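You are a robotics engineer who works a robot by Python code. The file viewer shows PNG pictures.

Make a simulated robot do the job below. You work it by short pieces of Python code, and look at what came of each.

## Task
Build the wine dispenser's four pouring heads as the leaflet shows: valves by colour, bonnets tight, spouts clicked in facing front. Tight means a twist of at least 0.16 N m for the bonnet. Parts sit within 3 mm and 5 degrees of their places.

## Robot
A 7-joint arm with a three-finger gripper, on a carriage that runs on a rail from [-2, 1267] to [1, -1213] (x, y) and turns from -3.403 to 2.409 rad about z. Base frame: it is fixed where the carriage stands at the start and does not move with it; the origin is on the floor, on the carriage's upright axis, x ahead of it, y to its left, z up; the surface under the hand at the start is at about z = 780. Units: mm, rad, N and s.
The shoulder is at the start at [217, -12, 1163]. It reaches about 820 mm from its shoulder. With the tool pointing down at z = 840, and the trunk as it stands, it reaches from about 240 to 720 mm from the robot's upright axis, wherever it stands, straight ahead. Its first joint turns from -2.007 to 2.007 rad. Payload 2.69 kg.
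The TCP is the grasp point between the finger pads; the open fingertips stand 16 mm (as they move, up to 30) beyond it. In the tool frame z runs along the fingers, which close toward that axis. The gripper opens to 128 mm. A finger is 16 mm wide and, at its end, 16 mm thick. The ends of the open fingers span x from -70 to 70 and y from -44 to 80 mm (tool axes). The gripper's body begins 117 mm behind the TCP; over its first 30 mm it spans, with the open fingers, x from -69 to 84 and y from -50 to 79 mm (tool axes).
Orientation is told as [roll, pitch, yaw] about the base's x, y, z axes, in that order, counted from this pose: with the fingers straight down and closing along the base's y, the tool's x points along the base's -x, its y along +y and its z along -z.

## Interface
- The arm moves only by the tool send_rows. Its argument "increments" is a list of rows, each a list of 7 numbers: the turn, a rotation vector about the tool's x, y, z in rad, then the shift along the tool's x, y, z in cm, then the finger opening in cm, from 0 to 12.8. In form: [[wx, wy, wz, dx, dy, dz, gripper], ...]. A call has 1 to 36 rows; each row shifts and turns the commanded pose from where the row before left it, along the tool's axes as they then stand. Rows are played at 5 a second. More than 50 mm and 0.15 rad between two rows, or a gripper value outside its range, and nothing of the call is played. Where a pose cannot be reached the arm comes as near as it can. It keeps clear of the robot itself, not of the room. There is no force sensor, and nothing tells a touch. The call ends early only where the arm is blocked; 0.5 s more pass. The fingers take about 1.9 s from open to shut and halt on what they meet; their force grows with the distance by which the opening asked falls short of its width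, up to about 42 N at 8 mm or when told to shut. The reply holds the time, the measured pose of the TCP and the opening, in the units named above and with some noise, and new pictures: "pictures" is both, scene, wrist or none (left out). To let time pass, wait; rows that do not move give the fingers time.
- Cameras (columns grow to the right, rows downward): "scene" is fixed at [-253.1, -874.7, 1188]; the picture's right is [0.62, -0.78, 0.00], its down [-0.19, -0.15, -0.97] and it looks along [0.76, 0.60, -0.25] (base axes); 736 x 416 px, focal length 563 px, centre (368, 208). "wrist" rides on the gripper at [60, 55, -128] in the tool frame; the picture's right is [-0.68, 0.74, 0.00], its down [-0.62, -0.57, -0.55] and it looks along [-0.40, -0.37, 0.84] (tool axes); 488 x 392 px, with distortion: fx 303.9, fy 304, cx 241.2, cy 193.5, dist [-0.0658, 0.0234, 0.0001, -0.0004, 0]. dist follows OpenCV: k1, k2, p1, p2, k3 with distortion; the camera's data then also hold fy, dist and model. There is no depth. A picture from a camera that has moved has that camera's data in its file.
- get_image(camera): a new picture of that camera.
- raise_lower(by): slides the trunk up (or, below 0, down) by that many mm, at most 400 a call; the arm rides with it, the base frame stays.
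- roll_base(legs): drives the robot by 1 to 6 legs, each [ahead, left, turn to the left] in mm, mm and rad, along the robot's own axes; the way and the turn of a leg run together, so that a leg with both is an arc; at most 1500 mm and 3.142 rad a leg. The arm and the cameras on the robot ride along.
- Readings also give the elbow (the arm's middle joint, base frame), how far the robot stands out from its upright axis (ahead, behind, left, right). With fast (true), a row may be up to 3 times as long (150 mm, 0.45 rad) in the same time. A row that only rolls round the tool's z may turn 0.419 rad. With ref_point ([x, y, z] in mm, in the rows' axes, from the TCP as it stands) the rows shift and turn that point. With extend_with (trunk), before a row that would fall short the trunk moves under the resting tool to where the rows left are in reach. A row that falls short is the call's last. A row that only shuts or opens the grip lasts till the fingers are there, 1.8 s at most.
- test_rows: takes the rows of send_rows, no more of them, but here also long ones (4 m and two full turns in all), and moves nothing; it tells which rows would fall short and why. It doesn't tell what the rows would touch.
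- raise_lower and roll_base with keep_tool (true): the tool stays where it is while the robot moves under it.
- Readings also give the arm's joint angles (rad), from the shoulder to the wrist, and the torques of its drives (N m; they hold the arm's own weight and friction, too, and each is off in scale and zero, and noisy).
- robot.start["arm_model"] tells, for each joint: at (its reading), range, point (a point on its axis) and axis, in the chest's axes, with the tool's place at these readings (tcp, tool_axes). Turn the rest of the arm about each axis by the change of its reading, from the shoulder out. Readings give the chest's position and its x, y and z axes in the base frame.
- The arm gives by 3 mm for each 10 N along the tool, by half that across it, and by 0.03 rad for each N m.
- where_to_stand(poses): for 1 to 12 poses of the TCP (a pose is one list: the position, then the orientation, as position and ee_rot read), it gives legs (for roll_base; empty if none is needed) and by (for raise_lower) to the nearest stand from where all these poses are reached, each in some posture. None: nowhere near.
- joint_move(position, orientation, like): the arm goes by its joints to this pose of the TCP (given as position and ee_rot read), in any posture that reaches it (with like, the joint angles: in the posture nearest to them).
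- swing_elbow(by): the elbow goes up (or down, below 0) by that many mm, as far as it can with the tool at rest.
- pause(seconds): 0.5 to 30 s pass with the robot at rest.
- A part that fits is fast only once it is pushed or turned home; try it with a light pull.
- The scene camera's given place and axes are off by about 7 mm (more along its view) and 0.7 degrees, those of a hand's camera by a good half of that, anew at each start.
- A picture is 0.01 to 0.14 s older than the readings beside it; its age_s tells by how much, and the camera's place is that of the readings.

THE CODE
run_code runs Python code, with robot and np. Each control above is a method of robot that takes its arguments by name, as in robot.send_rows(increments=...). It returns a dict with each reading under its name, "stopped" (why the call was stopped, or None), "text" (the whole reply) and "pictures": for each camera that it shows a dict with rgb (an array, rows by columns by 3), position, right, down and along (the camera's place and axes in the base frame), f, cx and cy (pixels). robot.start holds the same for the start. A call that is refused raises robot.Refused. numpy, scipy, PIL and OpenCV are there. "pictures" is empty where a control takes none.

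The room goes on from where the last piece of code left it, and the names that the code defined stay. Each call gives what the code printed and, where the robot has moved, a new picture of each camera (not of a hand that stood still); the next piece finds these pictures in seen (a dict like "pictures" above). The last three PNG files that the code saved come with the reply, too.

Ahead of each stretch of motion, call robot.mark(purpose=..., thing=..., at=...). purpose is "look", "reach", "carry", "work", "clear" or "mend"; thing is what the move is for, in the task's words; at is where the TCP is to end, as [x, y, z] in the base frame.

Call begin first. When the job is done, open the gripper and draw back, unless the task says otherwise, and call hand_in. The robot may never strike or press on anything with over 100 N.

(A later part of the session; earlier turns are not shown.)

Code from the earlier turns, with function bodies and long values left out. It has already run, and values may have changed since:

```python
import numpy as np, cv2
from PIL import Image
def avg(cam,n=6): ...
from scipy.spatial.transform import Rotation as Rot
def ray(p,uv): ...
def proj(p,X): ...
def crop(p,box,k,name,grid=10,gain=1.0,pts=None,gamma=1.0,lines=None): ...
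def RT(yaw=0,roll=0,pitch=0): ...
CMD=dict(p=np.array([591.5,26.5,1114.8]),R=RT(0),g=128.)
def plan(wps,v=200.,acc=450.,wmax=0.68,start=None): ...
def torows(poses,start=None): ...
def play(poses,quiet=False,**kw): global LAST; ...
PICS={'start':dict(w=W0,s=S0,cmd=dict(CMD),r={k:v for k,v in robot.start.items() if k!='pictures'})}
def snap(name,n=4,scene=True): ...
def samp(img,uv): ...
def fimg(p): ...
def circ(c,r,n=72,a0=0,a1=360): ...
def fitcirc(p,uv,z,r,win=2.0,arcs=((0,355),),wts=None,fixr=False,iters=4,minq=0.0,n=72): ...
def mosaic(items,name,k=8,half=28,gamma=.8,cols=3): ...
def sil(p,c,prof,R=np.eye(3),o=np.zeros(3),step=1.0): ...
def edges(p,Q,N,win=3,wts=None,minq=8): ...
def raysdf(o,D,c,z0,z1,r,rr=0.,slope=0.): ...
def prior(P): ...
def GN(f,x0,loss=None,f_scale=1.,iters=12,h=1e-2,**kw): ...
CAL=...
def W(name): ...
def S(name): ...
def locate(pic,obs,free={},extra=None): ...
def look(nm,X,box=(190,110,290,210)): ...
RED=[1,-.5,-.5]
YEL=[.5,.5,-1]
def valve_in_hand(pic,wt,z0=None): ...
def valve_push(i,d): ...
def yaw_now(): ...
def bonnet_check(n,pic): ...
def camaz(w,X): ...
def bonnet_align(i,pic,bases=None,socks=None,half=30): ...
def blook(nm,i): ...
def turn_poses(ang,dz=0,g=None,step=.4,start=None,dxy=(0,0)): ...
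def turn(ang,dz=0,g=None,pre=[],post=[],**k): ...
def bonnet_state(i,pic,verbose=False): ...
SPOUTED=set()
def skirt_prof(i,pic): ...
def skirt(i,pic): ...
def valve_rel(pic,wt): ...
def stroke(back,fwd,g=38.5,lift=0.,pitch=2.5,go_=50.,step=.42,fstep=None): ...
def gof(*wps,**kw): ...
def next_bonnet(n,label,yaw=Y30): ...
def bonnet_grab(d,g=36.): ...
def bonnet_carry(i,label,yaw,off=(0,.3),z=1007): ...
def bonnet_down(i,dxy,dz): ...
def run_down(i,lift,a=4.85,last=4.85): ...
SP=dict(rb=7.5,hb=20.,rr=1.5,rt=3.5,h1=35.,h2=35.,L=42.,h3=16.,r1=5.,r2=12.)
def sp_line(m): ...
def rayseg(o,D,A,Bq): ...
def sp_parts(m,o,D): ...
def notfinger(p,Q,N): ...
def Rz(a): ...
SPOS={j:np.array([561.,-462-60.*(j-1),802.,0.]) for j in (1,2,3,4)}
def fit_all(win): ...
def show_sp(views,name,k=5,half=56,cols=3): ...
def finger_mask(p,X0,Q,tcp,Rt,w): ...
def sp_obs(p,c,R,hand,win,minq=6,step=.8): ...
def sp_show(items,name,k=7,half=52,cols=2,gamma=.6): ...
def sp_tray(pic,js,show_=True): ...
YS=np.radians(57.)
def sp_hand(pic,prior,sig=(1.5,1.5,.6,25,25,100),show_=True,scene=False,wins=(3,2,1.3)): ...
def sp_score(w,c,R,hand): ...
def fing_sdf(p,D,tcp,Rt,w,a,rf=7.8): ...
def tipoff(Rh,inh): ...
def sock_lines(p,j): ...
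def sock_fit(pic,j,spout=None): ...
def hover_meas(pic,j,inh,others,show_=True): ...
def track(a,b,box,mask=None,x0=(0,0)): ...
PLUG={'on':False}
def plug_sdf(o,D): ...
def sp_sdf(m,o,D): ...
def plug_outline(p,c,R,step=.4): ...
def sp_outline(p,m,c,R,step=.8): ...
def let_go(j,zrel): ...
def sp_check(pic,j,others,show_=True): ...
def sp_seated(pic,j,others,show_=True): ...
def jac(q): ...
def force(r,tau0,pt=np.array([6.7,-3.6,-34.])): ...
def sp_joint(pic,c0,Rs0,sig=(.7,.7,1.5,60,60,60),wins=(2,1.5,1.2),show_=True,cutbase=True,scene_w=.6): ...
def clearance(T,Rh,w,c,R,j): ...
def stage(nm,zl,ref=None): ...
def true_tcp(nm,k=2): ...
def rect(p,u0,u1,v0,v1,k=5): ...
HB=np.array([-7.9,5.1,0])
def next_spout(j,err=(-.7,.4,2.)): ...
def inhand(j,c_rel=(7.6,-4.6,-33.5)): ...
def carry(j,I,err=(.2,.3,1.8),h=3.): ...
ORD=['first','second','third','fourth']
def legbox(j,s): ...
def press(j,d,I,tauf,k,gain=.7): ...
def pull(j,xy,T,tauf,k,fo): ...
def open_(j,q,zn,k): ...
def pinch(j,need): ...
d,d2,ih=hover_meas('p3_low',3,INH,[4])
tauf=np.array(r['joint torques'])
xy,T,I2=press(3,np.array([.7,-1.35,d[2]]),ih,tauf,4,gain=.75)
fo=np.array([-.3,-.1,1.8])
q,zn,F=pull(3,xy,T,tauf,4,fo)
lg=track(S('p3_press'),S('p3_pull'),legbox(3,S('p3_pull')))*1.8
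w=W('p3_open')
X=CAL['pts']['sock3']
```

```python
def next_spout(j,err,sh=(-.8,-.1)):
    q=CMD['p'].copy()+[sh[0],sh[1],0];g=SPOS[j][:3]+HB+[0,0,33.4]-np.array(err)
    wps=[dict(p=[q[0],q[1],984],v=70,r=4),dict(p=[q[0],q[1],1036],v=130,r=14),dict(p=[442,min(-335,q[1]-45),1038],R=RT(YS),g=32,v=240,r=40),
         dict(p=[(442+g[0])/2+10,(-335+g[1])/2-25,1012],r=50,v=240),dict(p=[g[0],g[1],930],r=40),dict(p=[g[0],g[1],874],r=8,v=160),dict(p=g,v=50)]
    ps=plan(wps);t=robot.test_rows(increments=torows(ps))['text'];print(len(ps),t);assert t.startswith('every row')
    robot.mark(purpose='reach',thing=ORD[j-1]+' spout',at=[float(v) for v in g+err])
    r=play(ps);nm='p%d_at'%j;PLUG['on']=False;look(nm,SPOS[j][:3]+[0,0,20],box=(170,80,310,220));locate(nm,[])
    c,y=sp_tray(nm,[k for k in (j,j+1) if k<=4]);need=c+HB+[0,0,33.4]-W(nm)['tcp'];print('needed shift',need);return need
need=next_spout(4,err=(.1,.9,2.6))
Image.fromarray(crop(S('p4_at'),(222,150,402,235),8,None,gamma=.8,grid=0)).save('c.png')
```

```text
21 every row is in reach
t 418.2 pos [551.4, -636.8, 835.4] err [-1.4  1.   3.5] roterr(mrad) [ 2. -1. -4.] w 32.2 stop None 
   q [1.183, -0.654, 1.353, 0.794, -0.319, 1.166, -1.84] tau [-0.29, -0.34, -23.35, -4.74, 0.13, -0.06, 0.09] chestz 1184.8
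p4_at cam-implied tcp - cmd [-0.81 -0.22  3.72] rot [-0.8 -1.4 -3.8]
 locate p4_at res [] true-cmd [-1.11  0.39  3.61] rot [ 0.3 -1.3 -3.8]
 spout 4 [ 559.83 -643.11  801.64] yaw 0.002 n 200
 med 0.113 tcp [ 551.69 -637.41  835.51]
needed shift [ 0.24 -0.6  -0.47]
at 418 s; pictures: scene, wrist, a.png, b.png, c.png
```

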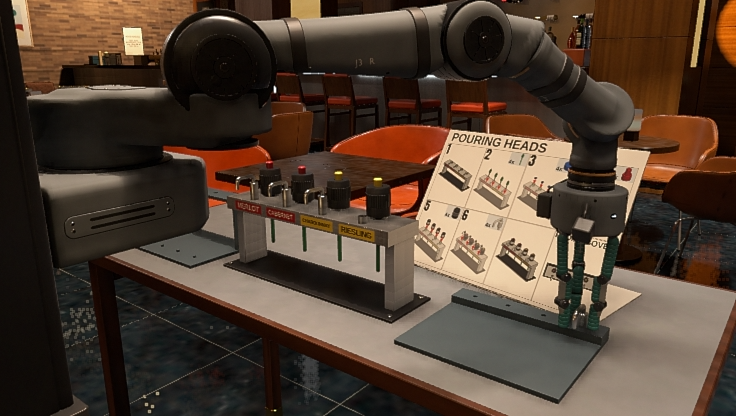

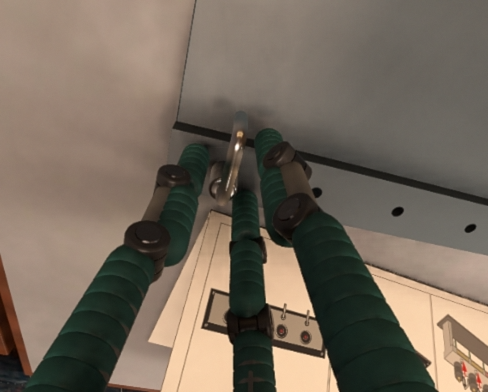

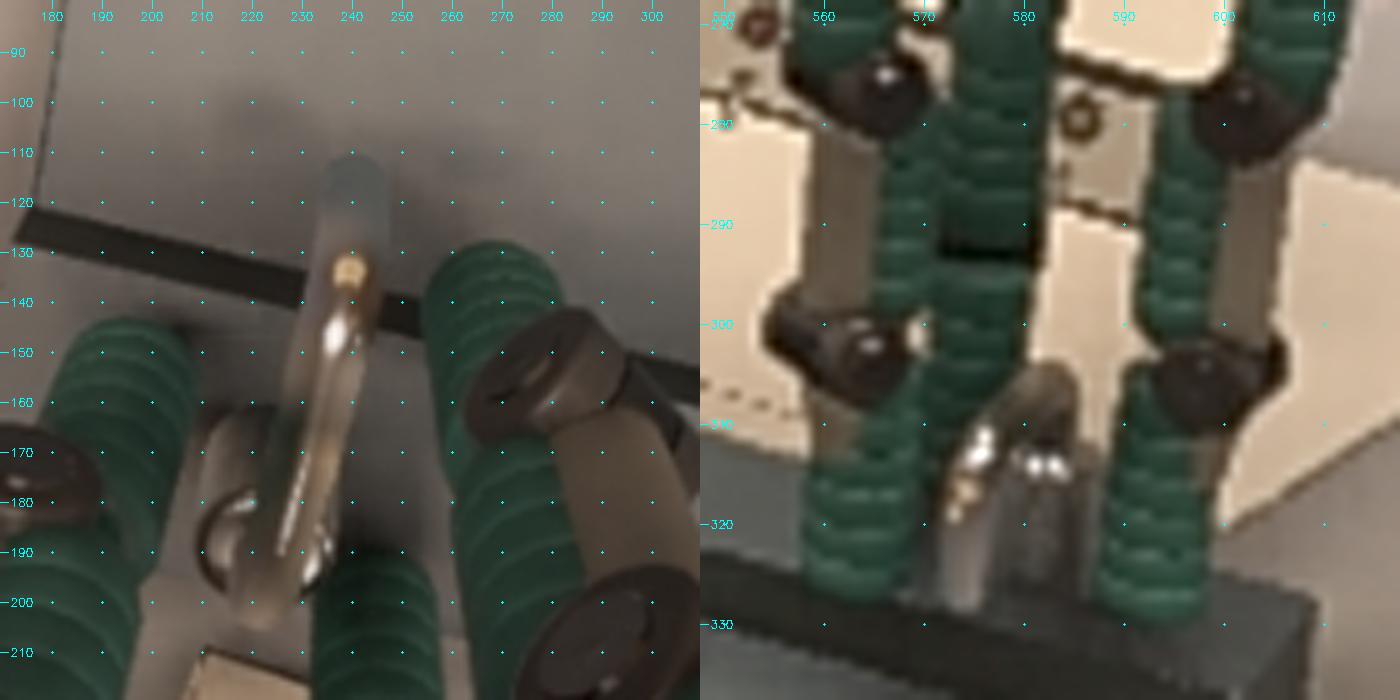

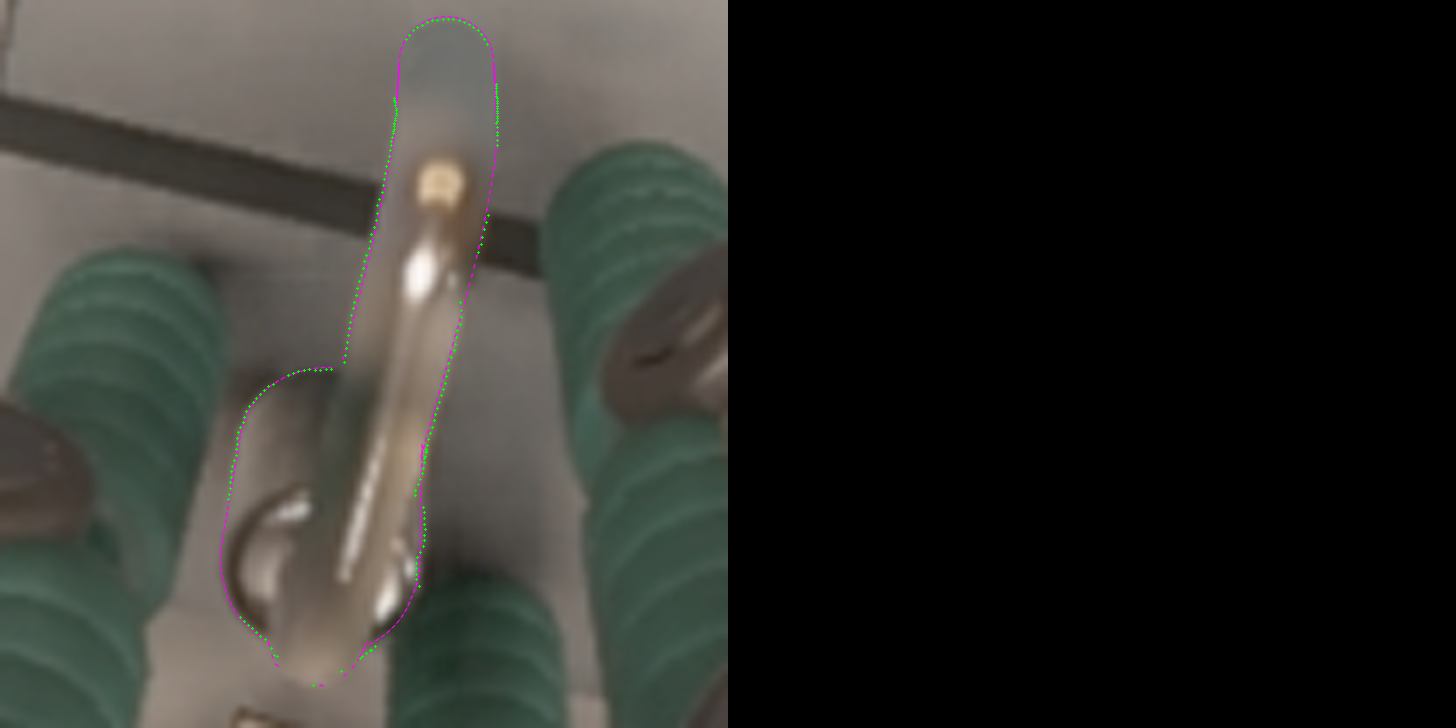

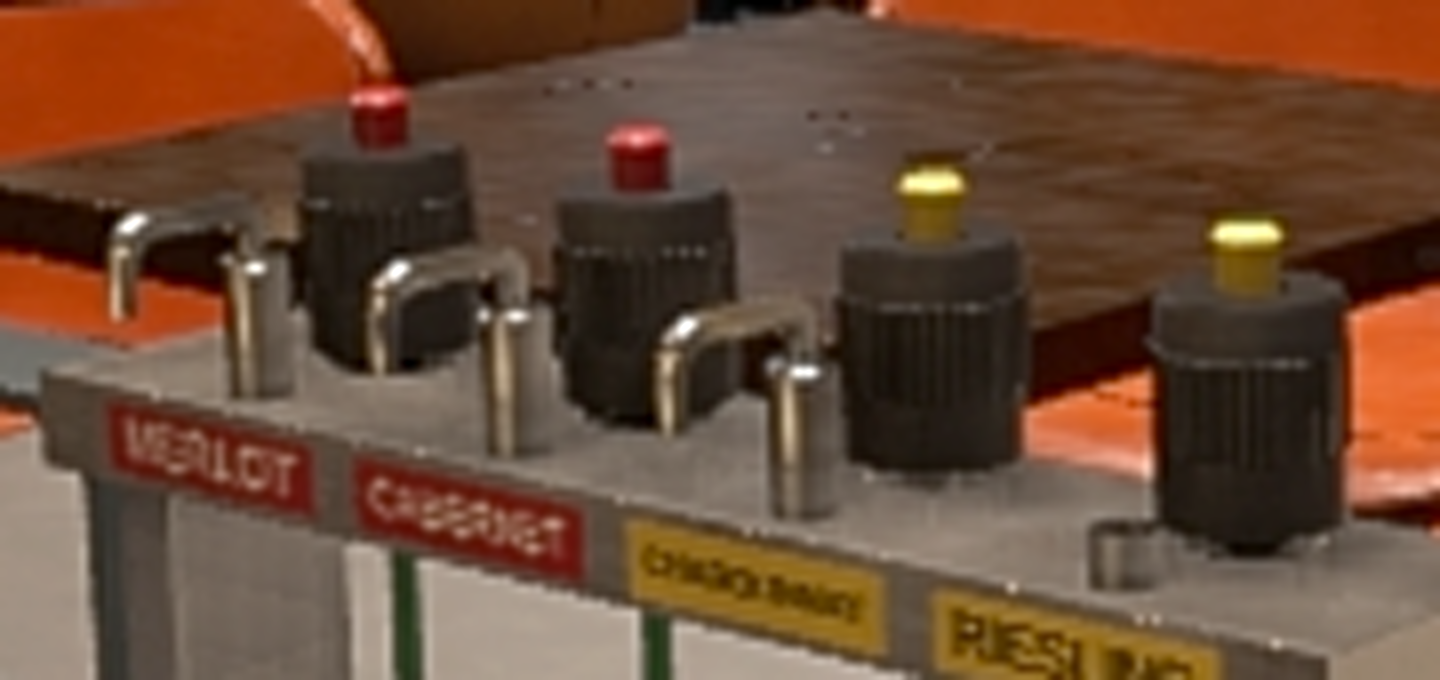

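```python
INH=pinch(4,need)
def sock_fit(pic,j,spout=None):
    w=W(pic);X=CAL['pts']['sock%d'%j].copy();hand=(w['tcp'],w['Rt'],PICS[pic]['r']['gripper_width']);x=X[:2].copy();top=X[2]+(14 if j in SPOUTED else 0)
    for win in (2.2,1.3):
        c=np.r_[x,X[2]];Q,N,Z=sil(w,c,[(top,7.9),(X[2]-11.9,7.9)],step=.6)
        k=finger_mask(w,c,Q,*hand)&(Q[:,0]>3)&(Q[:,0]<484)&(Q[:,1]>3)&(Q[:,1]<388)
        if j in SPOUTED: k&=Z<top-.5
        if spout is not None: k&=sp_sdf(SP,spout[1].T@(w['position']-spout[0]),ray(w,Q)@spout[1])>1.2
        Q,N=Q[k],N[k]
        if len(Q)<15: return None
        E,ok=edges(w,Q,N,win,[-1,-1,-1],25);E=E[ok]
        if len(E)<15: return None
        D=ray(w,E);ob=GN(lambda y:np.r_[raysdf(w['position'],D,y,X[2]-11.9,top,7.9,.3),(y-X[:2])*.1],x,loss='s',f_scale=.12,iters=5,h=.02);x=ob.x
    c=np.r_[x,X[2]];print(' sock',j,'shift',(c-X)[:2],'n',len(E),'med %.3f'%np.median(np.abs(ob.fun)))
    return dict(c=c,uv=proj(w,c),n=len(E),item=(w,proj(w,c),[np.array([e,e+.1]) for e in E]+[sil(w,c,[(top,7.9),(X[2]-11.9,7.9)],step=.6)[0]]))
for n in ('p3_low','p3_press','p3_pull'): sock_fit(n,2)
```

```text
t 423.7 pos [553.7, -638.1, 833.1] err [0.73 0.12 1.53] roterr(mrad) [-1. -3. -2.] w 19.1 stop None 
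   q [1.185, -0.653, 1.356, 0.792, -0.316, 1.161, -1.843] tau [0.89, 0.46, -22.36, -4.15, -0.66, 0.32, 0.09] chestz 1184.8
 locate p4_grip res [] true-cmd [0.21 0.35 2.29] rot [-0.9 -2.9 -2.7]
[14.8  0.  -0.7  0. ]
 spout base [ 560.62 -642.31  800.37] rot(mrad) [ 7.  0. 19.] shift [-0.06  0.97  0.  ] n 151 med 0.086 rel tcp [  7.44  -4.45 -33.49]
 sock 2 shift [-0.04 -0.11] n 128 med 0.058
 sock 2 shift [-0.18 -0.34] n 121 med 0.054
 sock 2 shift [-0.12  0.03] n 117 med 0.070
at 424 s; pictures: scene, wrist, b.png
```

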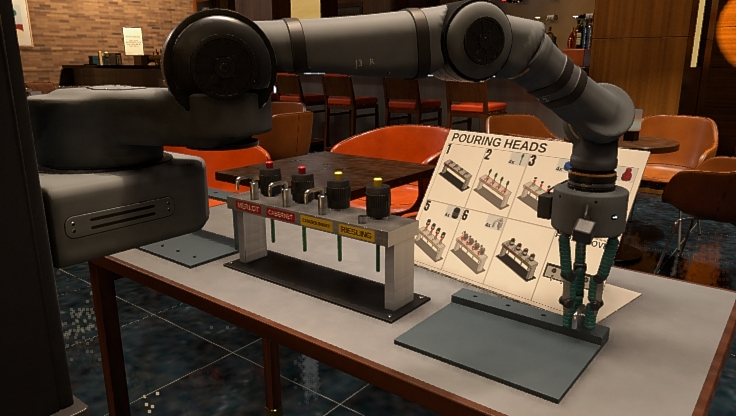

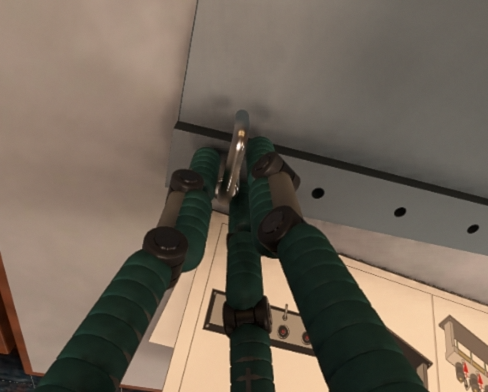

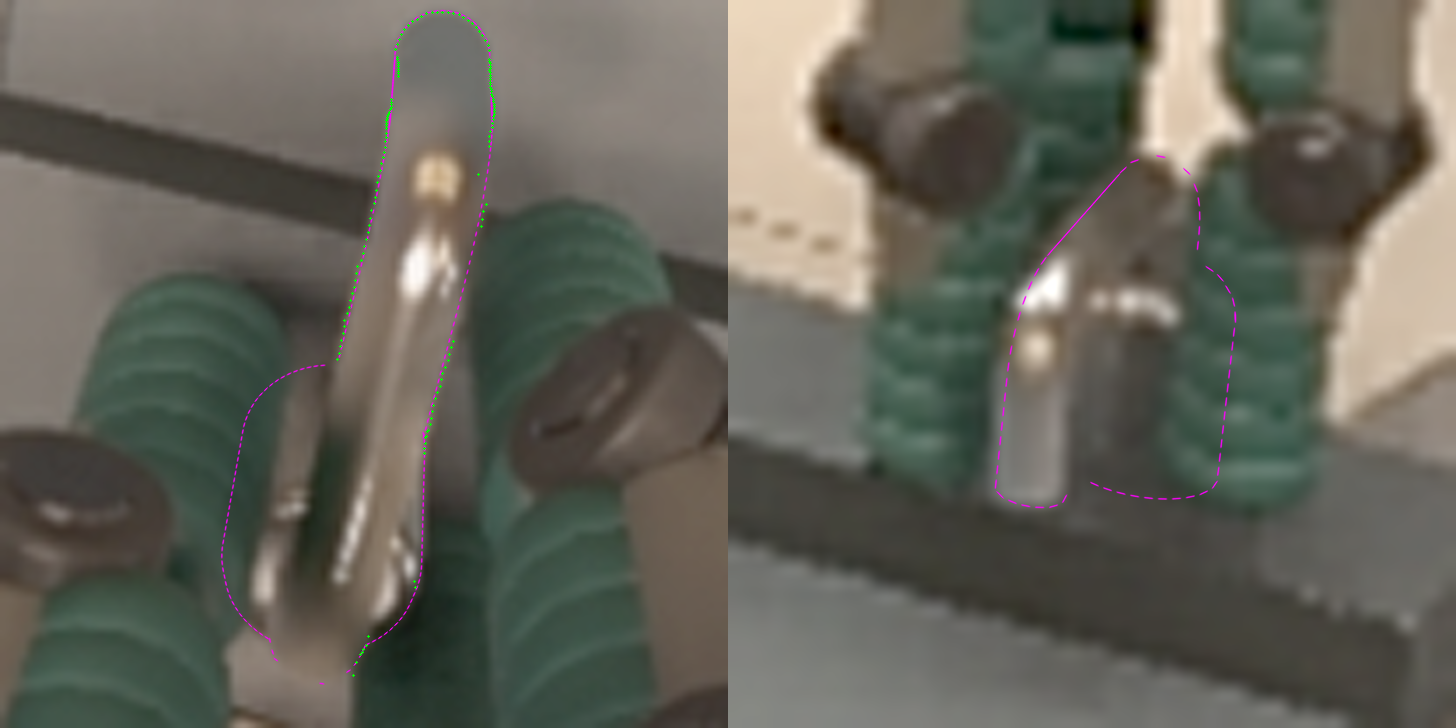

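```python
ps,tg=carry(4,INH,err=(-.1,0.,1.8));print(np.array([p for p,_,_ in ps]).round(0).tolist())
robot.mark(purpose='carry',thing='fourth spout to the Riesling socket',at=[float(tg[0]),float(tg[1]),975.])
r=play(ps);PLUG['on']=True;snap('p4_low');d,d2,ih=hover_meas('p4_low',4,INH,[3]);tauf=np.array(r['joint torques'])
```

```text
20 every row is in reach [ 441.12 -302.82  987.2 ]
[[553.0, -638.0, 839.0], [553.0, -638.0, 848.0], [553.0, -638.0, 868.0], [551.0, -631.0, 895.0], [544.0, -605.0, 920.0], [536.0, -574.0, 947.0], [527.0, -542.0, 972.0], [512.0, -507.0, 991.0], [492.0, -472.0, 1003.0], [472.0, -437.0, 1015.0], [454.0, -401.0, 1025.0], [444.0, -364.0, 1030.0], [442.0, -329.0, 1030.0], [441.0, -308.0, 1029.0], [441.0, -303.0, 1020.0], [441.0, -303.0, 1010.0], [441.0, -303.0, 999.0], [441.0, -303.0, 994.0], [441.0, -303.0, 991.0], [441.0, -303.0, 987.0]]
t 428.1 pos [439.2, -301.0, 988.7] err [-1.92  1.82  1.5 ] roterr(mrad) [-3. -5.  2.] w 19.1 stop None 
   q [1.51, -1.761, 0.595, 1.721, -0.271, 0.977, -0.979] tau [0.26, -0.63, -16.88, -4.2, 0.12, -0.07, 0.05] chestz 1183.7
 sock 4 shift [-0.61  0.18] n 23 med 0.021
 sock 3 shift [-0.85 -0.  ] n 125 med 0.060
 locate p4_low res [-0.  -0.3 -0.2  0.7] true-cmd [-1.21  1.12  2.08] rot [-2.9 -5.   2.7]
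 spout base [ 446.87 -307.14  955.89] rot(mrad) [-13.   4.  -2.] shift [-0.1  -0.42  0.14] n 161 med 0.081 rel tcp [  6.96  -5.44 -33.39]
 tip-socket: fit [-0.79  0.36  3.47]  by prior in-hand pose [-0.87  1.01  3.33]
at 428 s; pictures: scene, wrist, b.png
```

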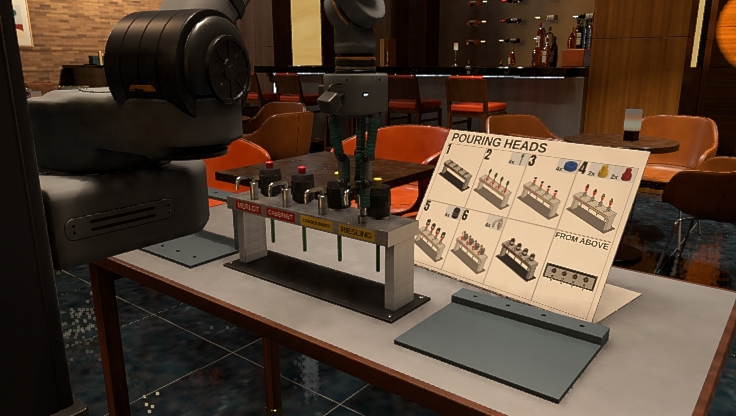

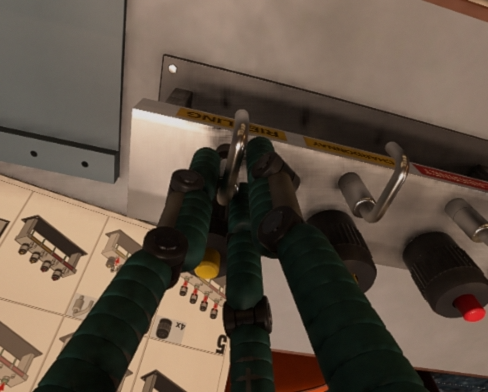

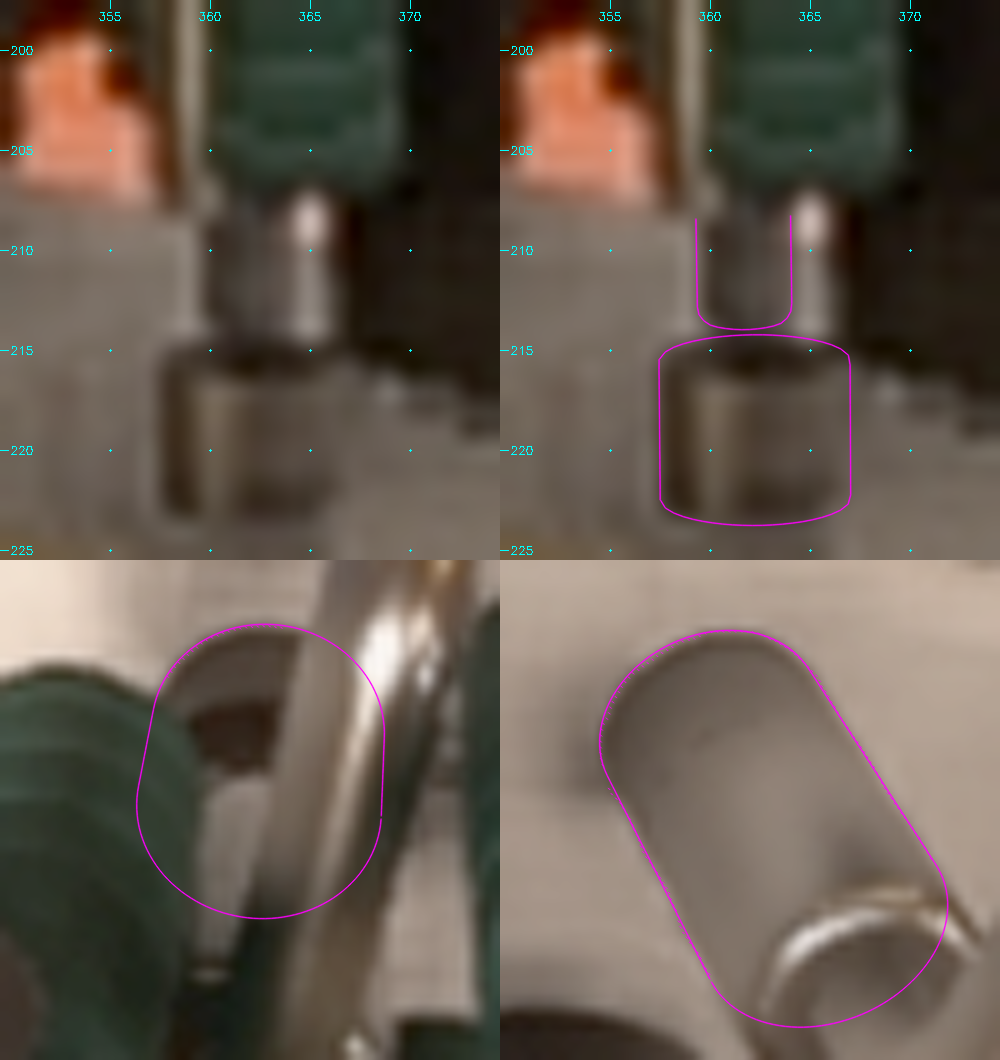

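```python
fo=W('p4_low')['tcp']-PICS['p4_low']['cmd']['p']
xy,T,I2=press(4,np.array([-.75,.4,d[2]]),ih,tauf,3,gain=.65)
```

```text
in [440.6, -302.7, 979.6] [ 1.2 -2.2  0.3 -0.  -0.   0. ]
press [440.5, -301.8, 975.2] [  2.3   0.9 -17.6  -0.    0.   -0. ] true [ 440.48 -302.04  975.04] lag [-0.95  0.7   9.61] expected seat z 974.6
 spout base [ 446.33 -307.67  941.76] rot(mrad) [-2. 70. -3.] shift [-0.44 -0.3   0.04] n 169 med 0.084 rel tcp [  5.85  -5.63 -33.28]
at 430 s; pictures: scene, wrist, b.png
```

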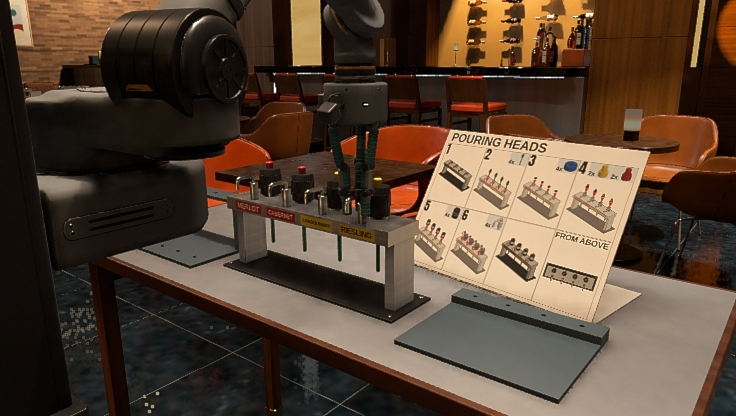

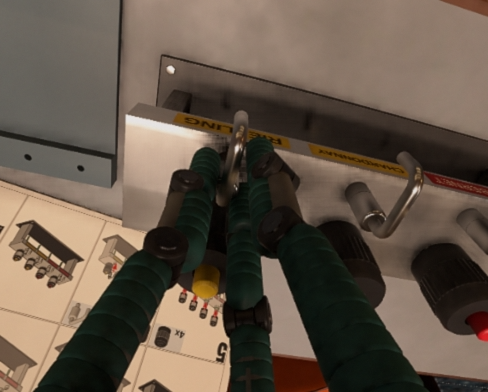

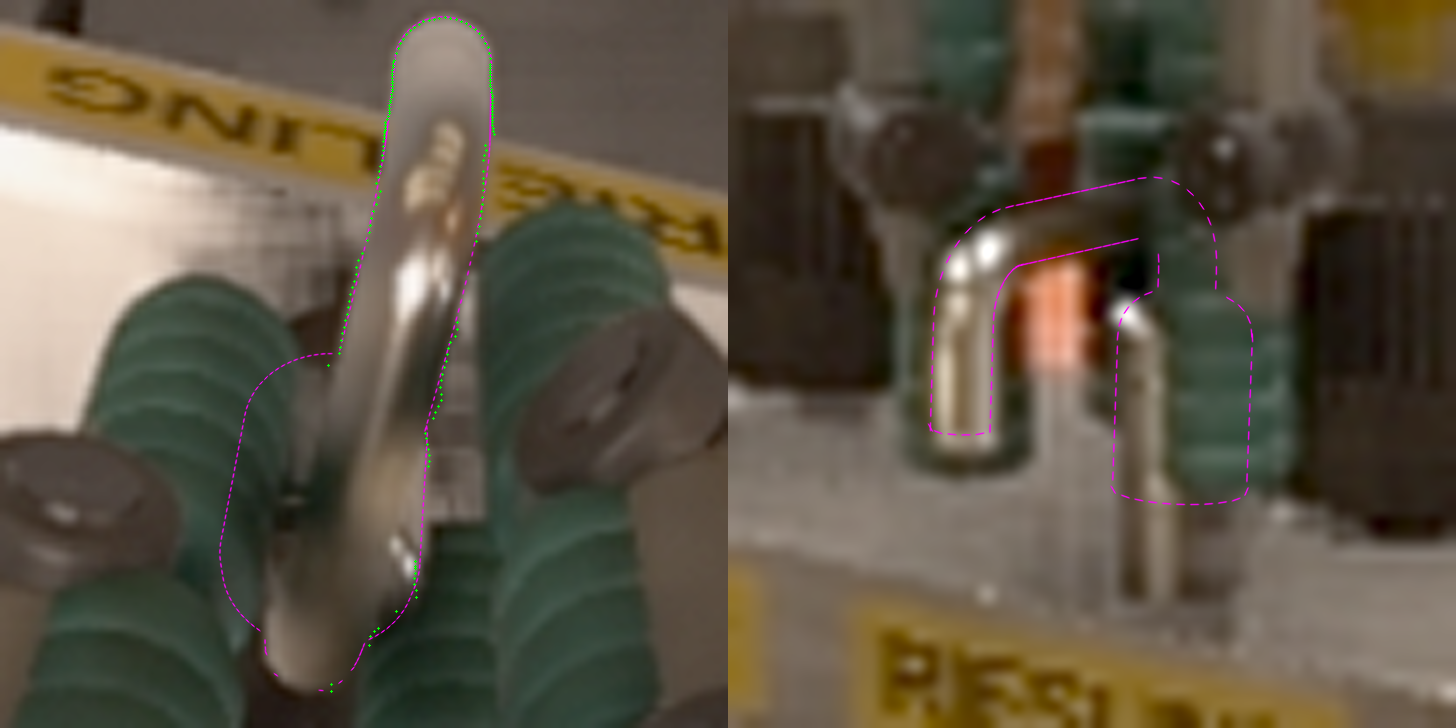

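```python
fo=np.array([-.7,.7,2.0])
q,zn,F=pull(4,xy,T,tauf,3,fo)
lg=track(S('p4_press'),S('p4_pull'),legbox(4,S('p4_pull')))*1.8
if F[2]>2.2 and abs(lg[1])<.35: open_(4,q,zn,3)
else: print('not confirmed')
```

```text
pull F [ 0.7 -0.4  4.6 -0.   0.   0. ] tcp moved [ 0.2  -0.    0.18] lag [-0.55  0.7   1.38] leg moved [ 0.02 -0.06]
w 27.3 leg moved [-0.03  0.11]
 base [ 447.14 -307.54  942.28] rot deg [0.  1.7 0.3] scene off [0.01 0.1 ] n 190 61 med 0.066
[-0.48  0.1   0.86] [2.2 4.5 4.1]
at 432 s; pictures: scene, wrist, b.png
```

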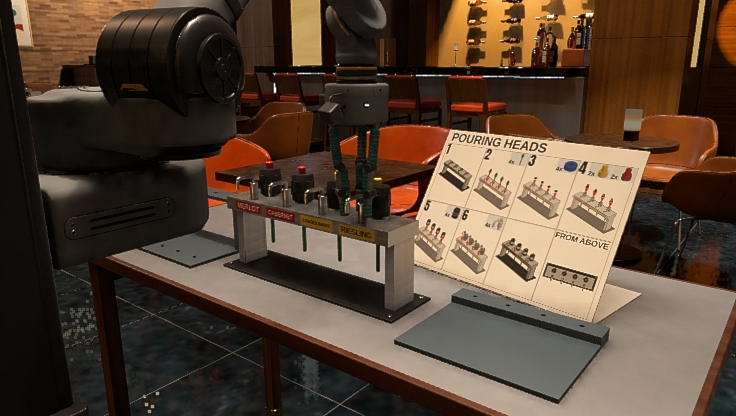

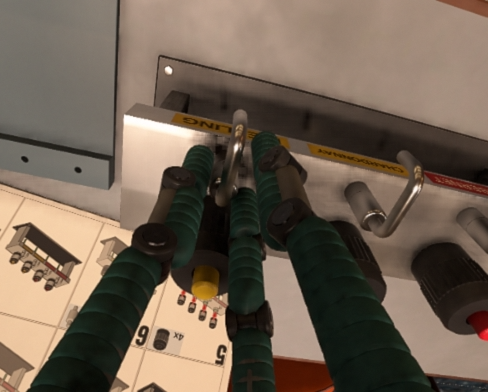

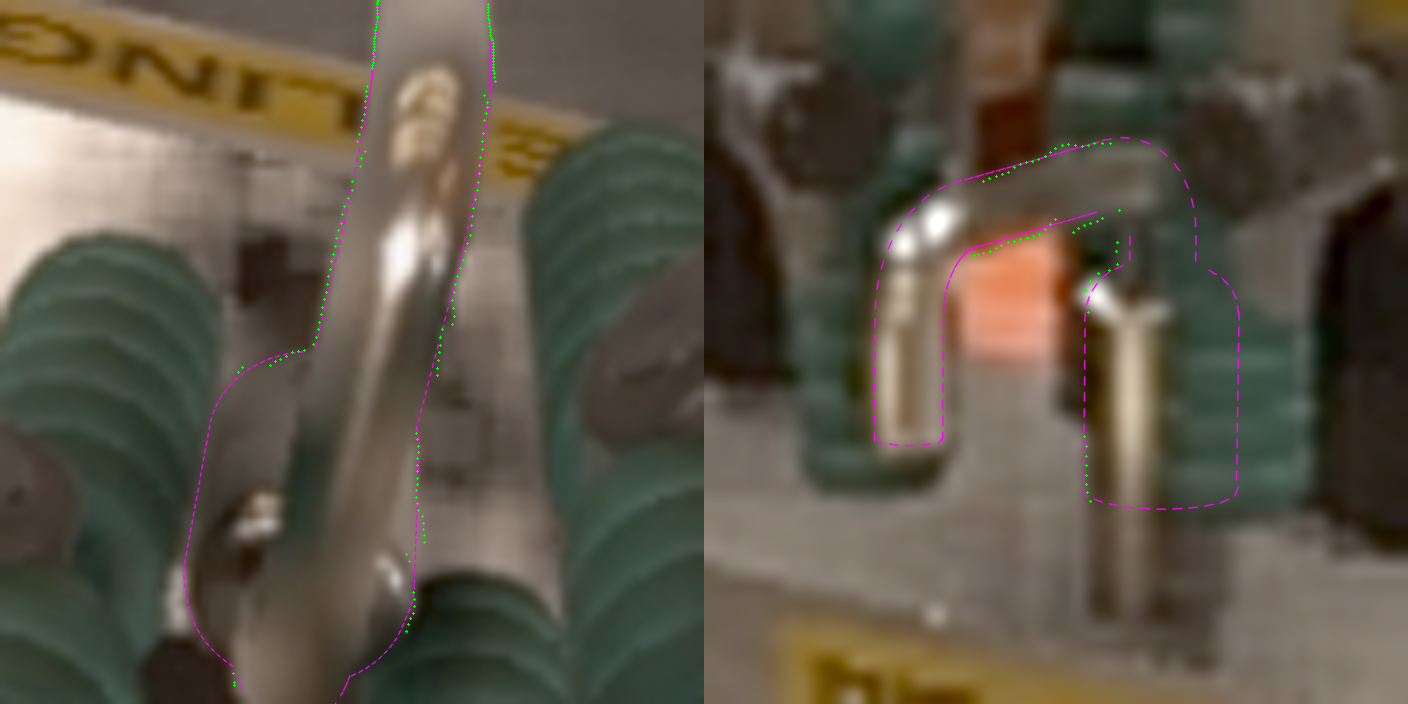

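```python
SPOUTED.add(4);q=CMD['p']+[-.6,0,0]
wps=[dict(p=[q[0],q[1],984],v=70,r=4),dict(p=[q[0],q[1],1045],v=130,r=15),dict(p=[430,q[1],1135],g=90,v=180)]
ps=plan(wps);t=robot.test_rows(increments=torows(ps))['text'];print(t);assert t.startswith('every row')
robot.mark(purpose='clear',thing='finished dispenser',at=[430.,float(q[1]),1135.])
r=play(ps);snap('final');PICS['final']['s']=avg('scene',8)[0]
Image.fromarray(crop(S('final'),(218,145,438,290),6.5,None,gamma=.8,grid=0)).save('c.png')
Image.fromarray(crop(W('final'),(170,20,488,240),4.5,None,gamma=.8,grid=0)).save('a.png')
s=S('final');Rm=Rot.from_rotvec([0,.02,0]).as_matrix()
sp_show([(s,CAL['pts']['sock%d'%j],Rm,[]) for j in (1,2,3,4)],'b.png',k=7,half=44)
```

```text
every row is in reach
t 434.1 pos [428.4, -301.4, 1138.1] err [-1.6   1.34  3.1 ] roterr(mrad) [-3.  0.  3.] w 89.4 stop None 
   q [1.339, -1.604, 0.286, 1.573, -0.461, 1.546, -1.162] tau [-0.53, -0.07, -13.1, -5.29, -0.13, 0.15, 0.07] chestz 1183.9
at 434 s; pictures: scene, wrist, c.png, a.png, b.png
```

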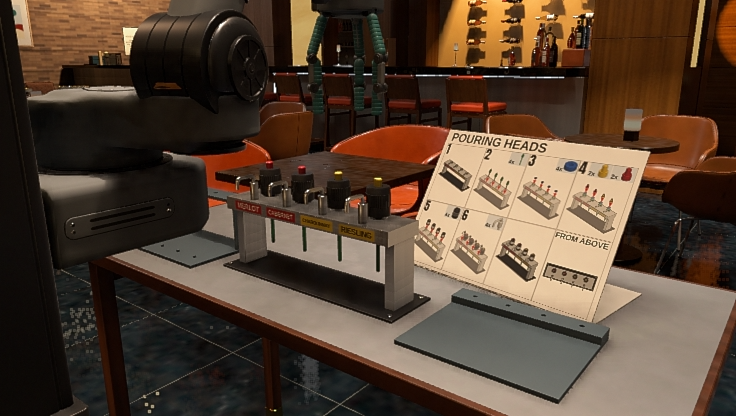

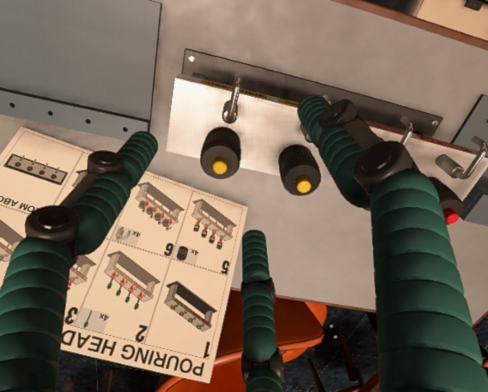

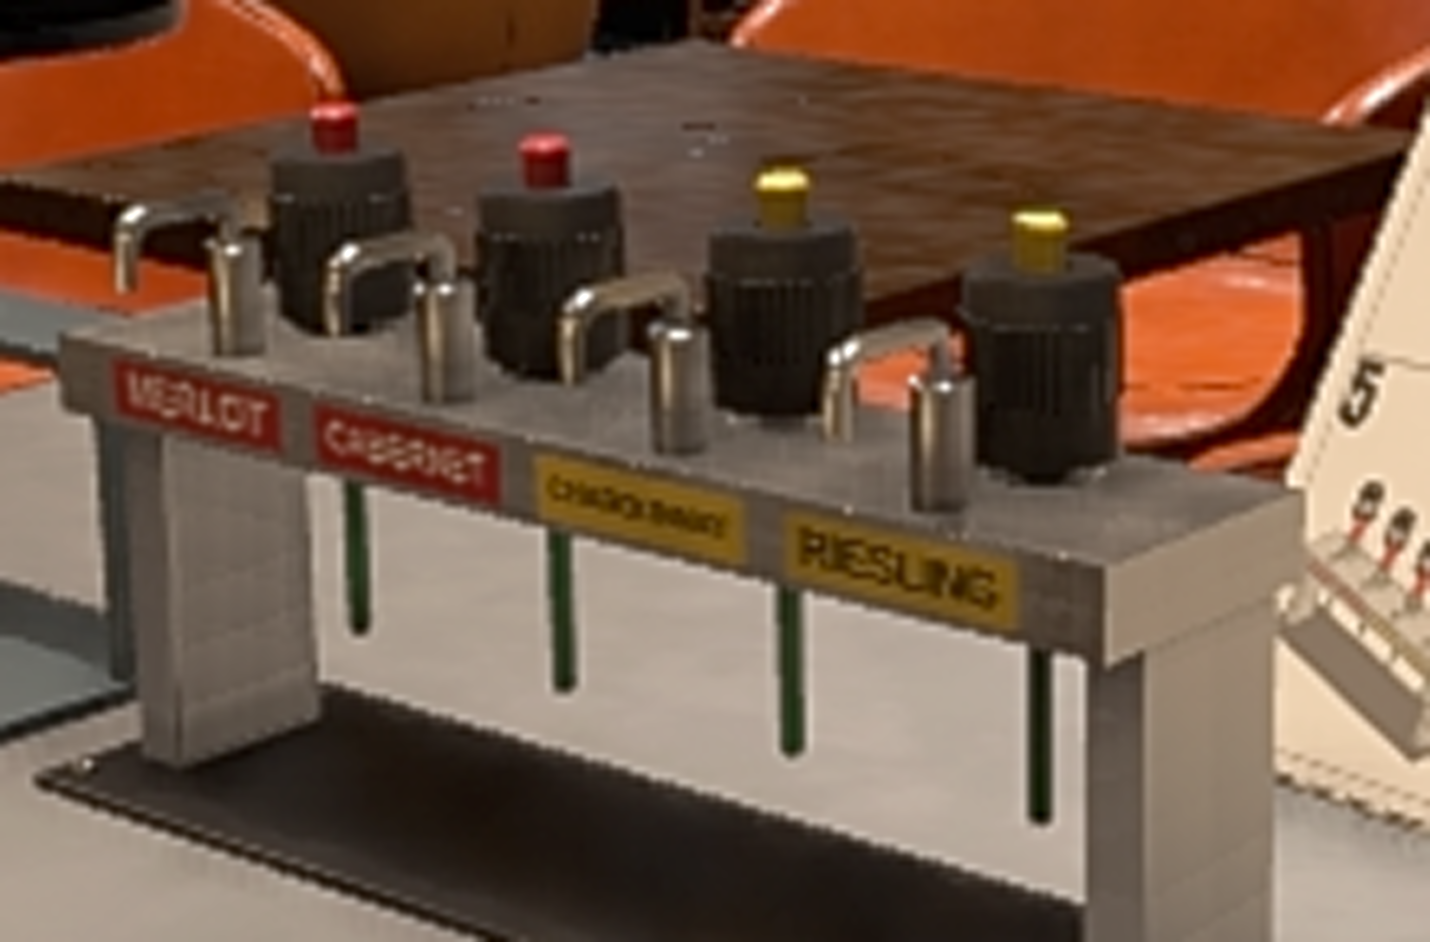

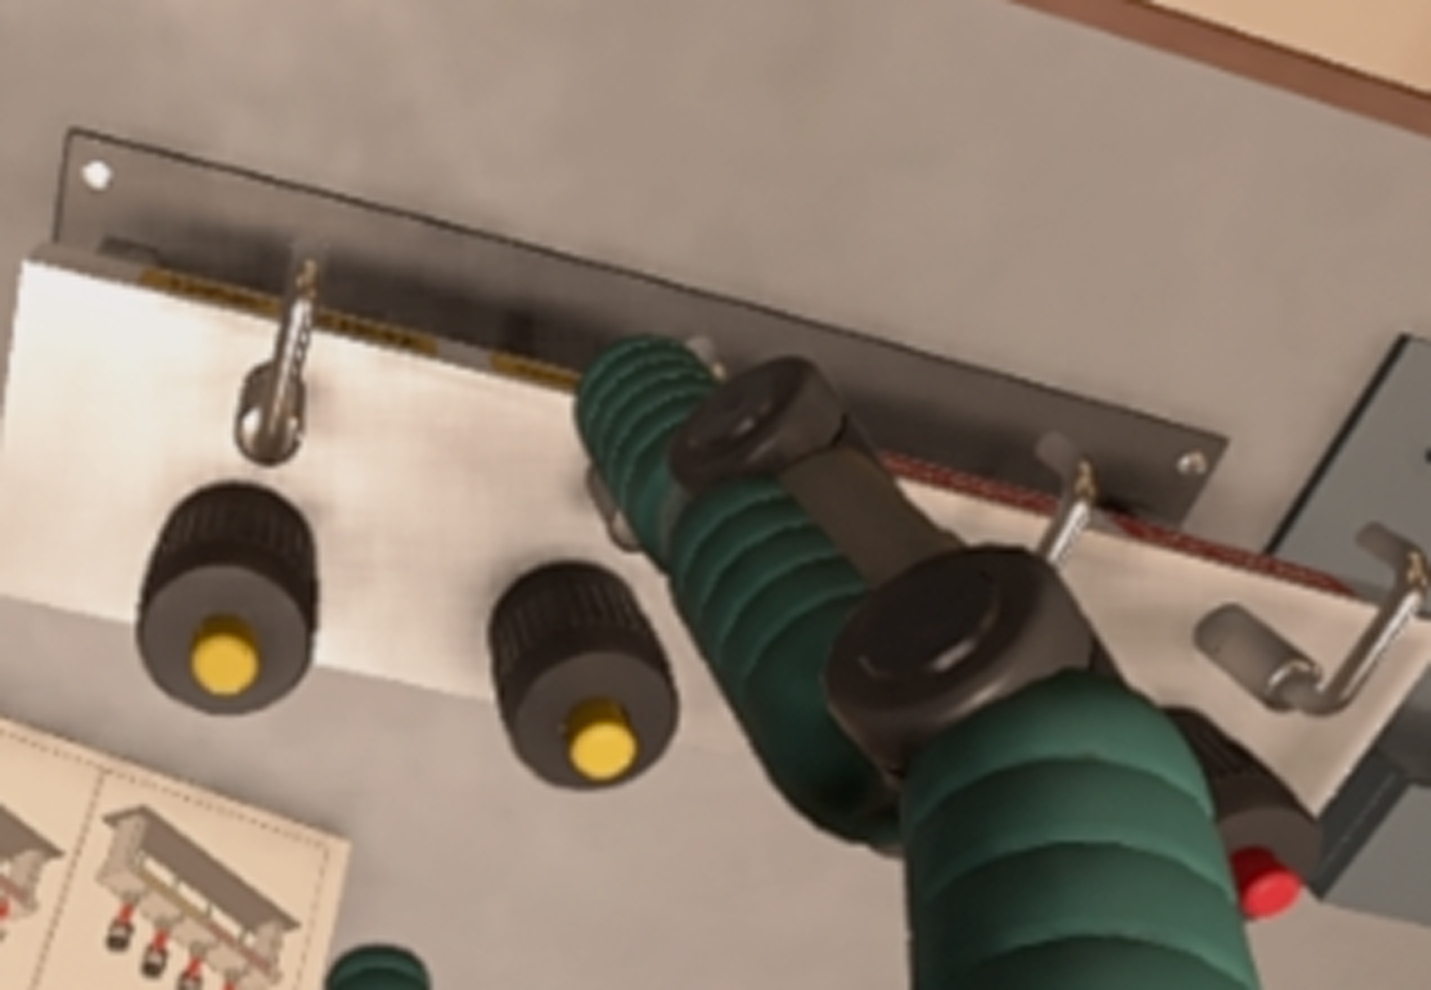

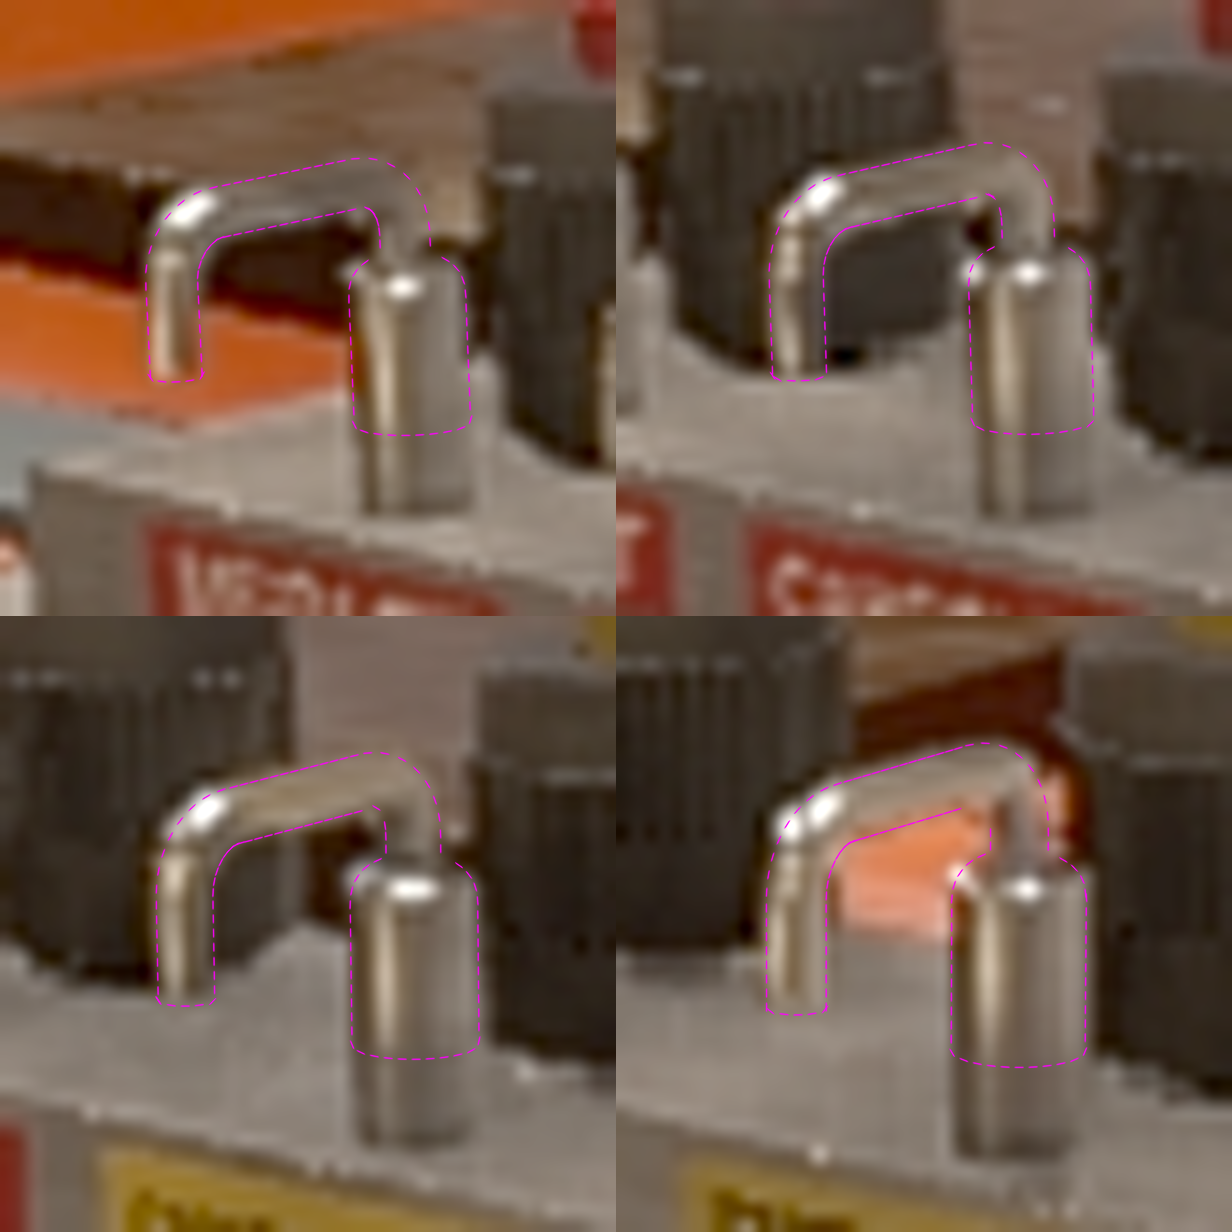

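```python
s=S('final');ls=[];it=[]
for j in (1,2,3,4):
    X=CAL['pts']['seat%d'%j].copy()
    L=[sil(s,X,[(985.3,19.5),(983.3,21.3),(936,21.3)],step=.5)[0],sil(s,X,[(997,6.),(996,6.6),(985.3,6.6)],step=.5)[0]]
    it.append((s,proj(s,np.r_[X[:2],965.]),L))
    zz=np.arange(800,880,.2);U=proj(s,np.c_[np.full(len(zz),X[0]),np.full(len(zz),X[1]),zz]);v=samp(fimg(s),U)[:,0];thr=(v[:30].mean()+v[-30:].mean())/2
    print(j,'tube end z %.1f'%zz[np.where(v<thr)[0].min()])
mosaic(it,'a.png',k=7,half=25,gamma=.6,cols=4)
it=[]
for pic,j in (('p1_low4',2),('p2_low',3),('p3_low',4)):
    w=W(pic);X=CAL['pts']['seat%d'%j]
    f=fitcirc(w,proj(w,np.r_[X[:2],997.]),997.,6.3,wts=RED if j<3 else YEL,win=3)
    it.append((w,proj(w,np.r_[X[:2],968.]),[proj(w,circ(np.r_[X[:2],985.3],19.5)),sil(w,X,[(985.3,19.5),(983.3,21.3),(934,21.3)],step=.5)[0]]))
mosaic(it,'b.png',k=4,half=58,gamma=.55,cols=3)
```

```text
1 tube end z 800.0
2 tube end z 800.0
3 tube end z 800.0
4 tube end z 800.0
at 434 s; pictures: a.png, b.png
```

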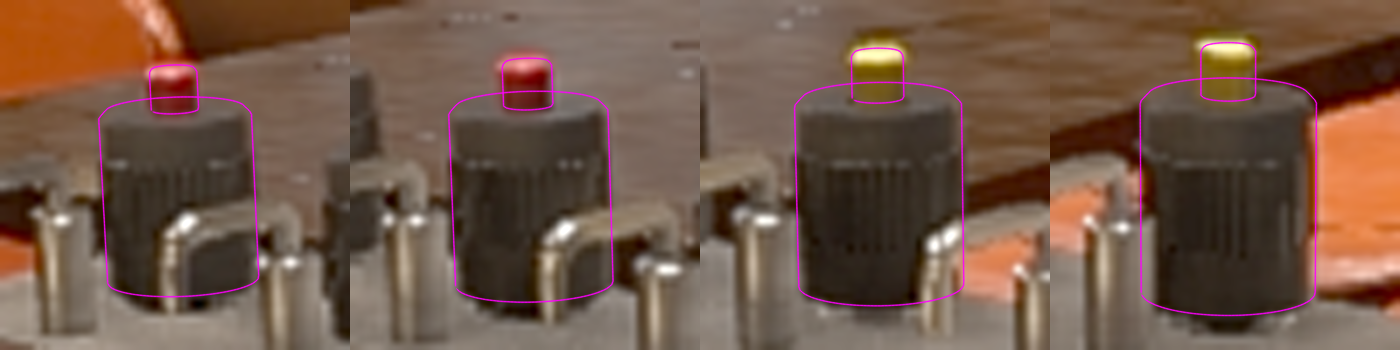

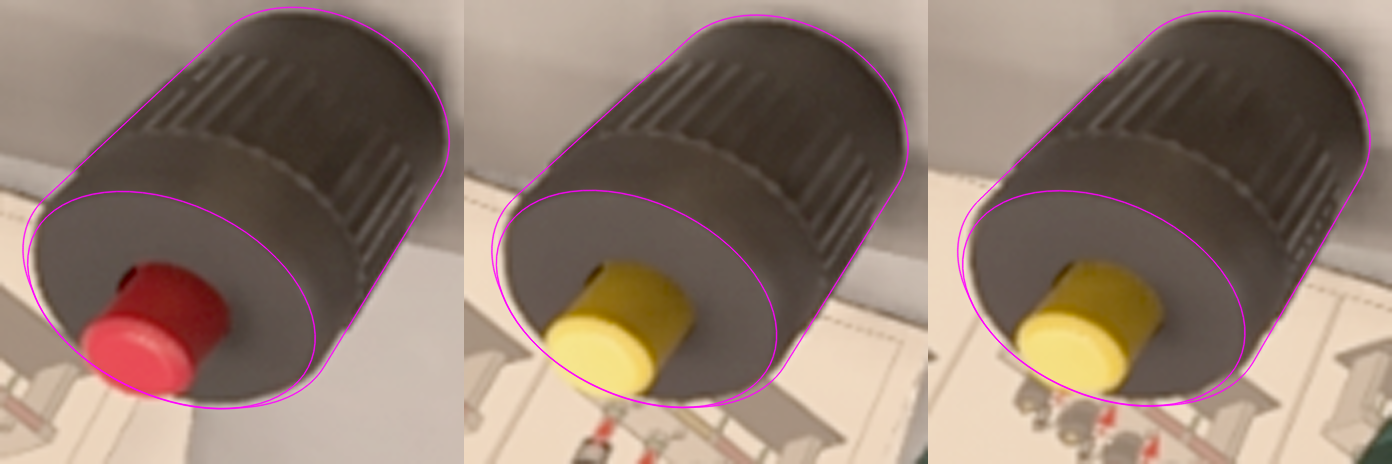

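Request:
hand_in()

```text
Handed in.
```

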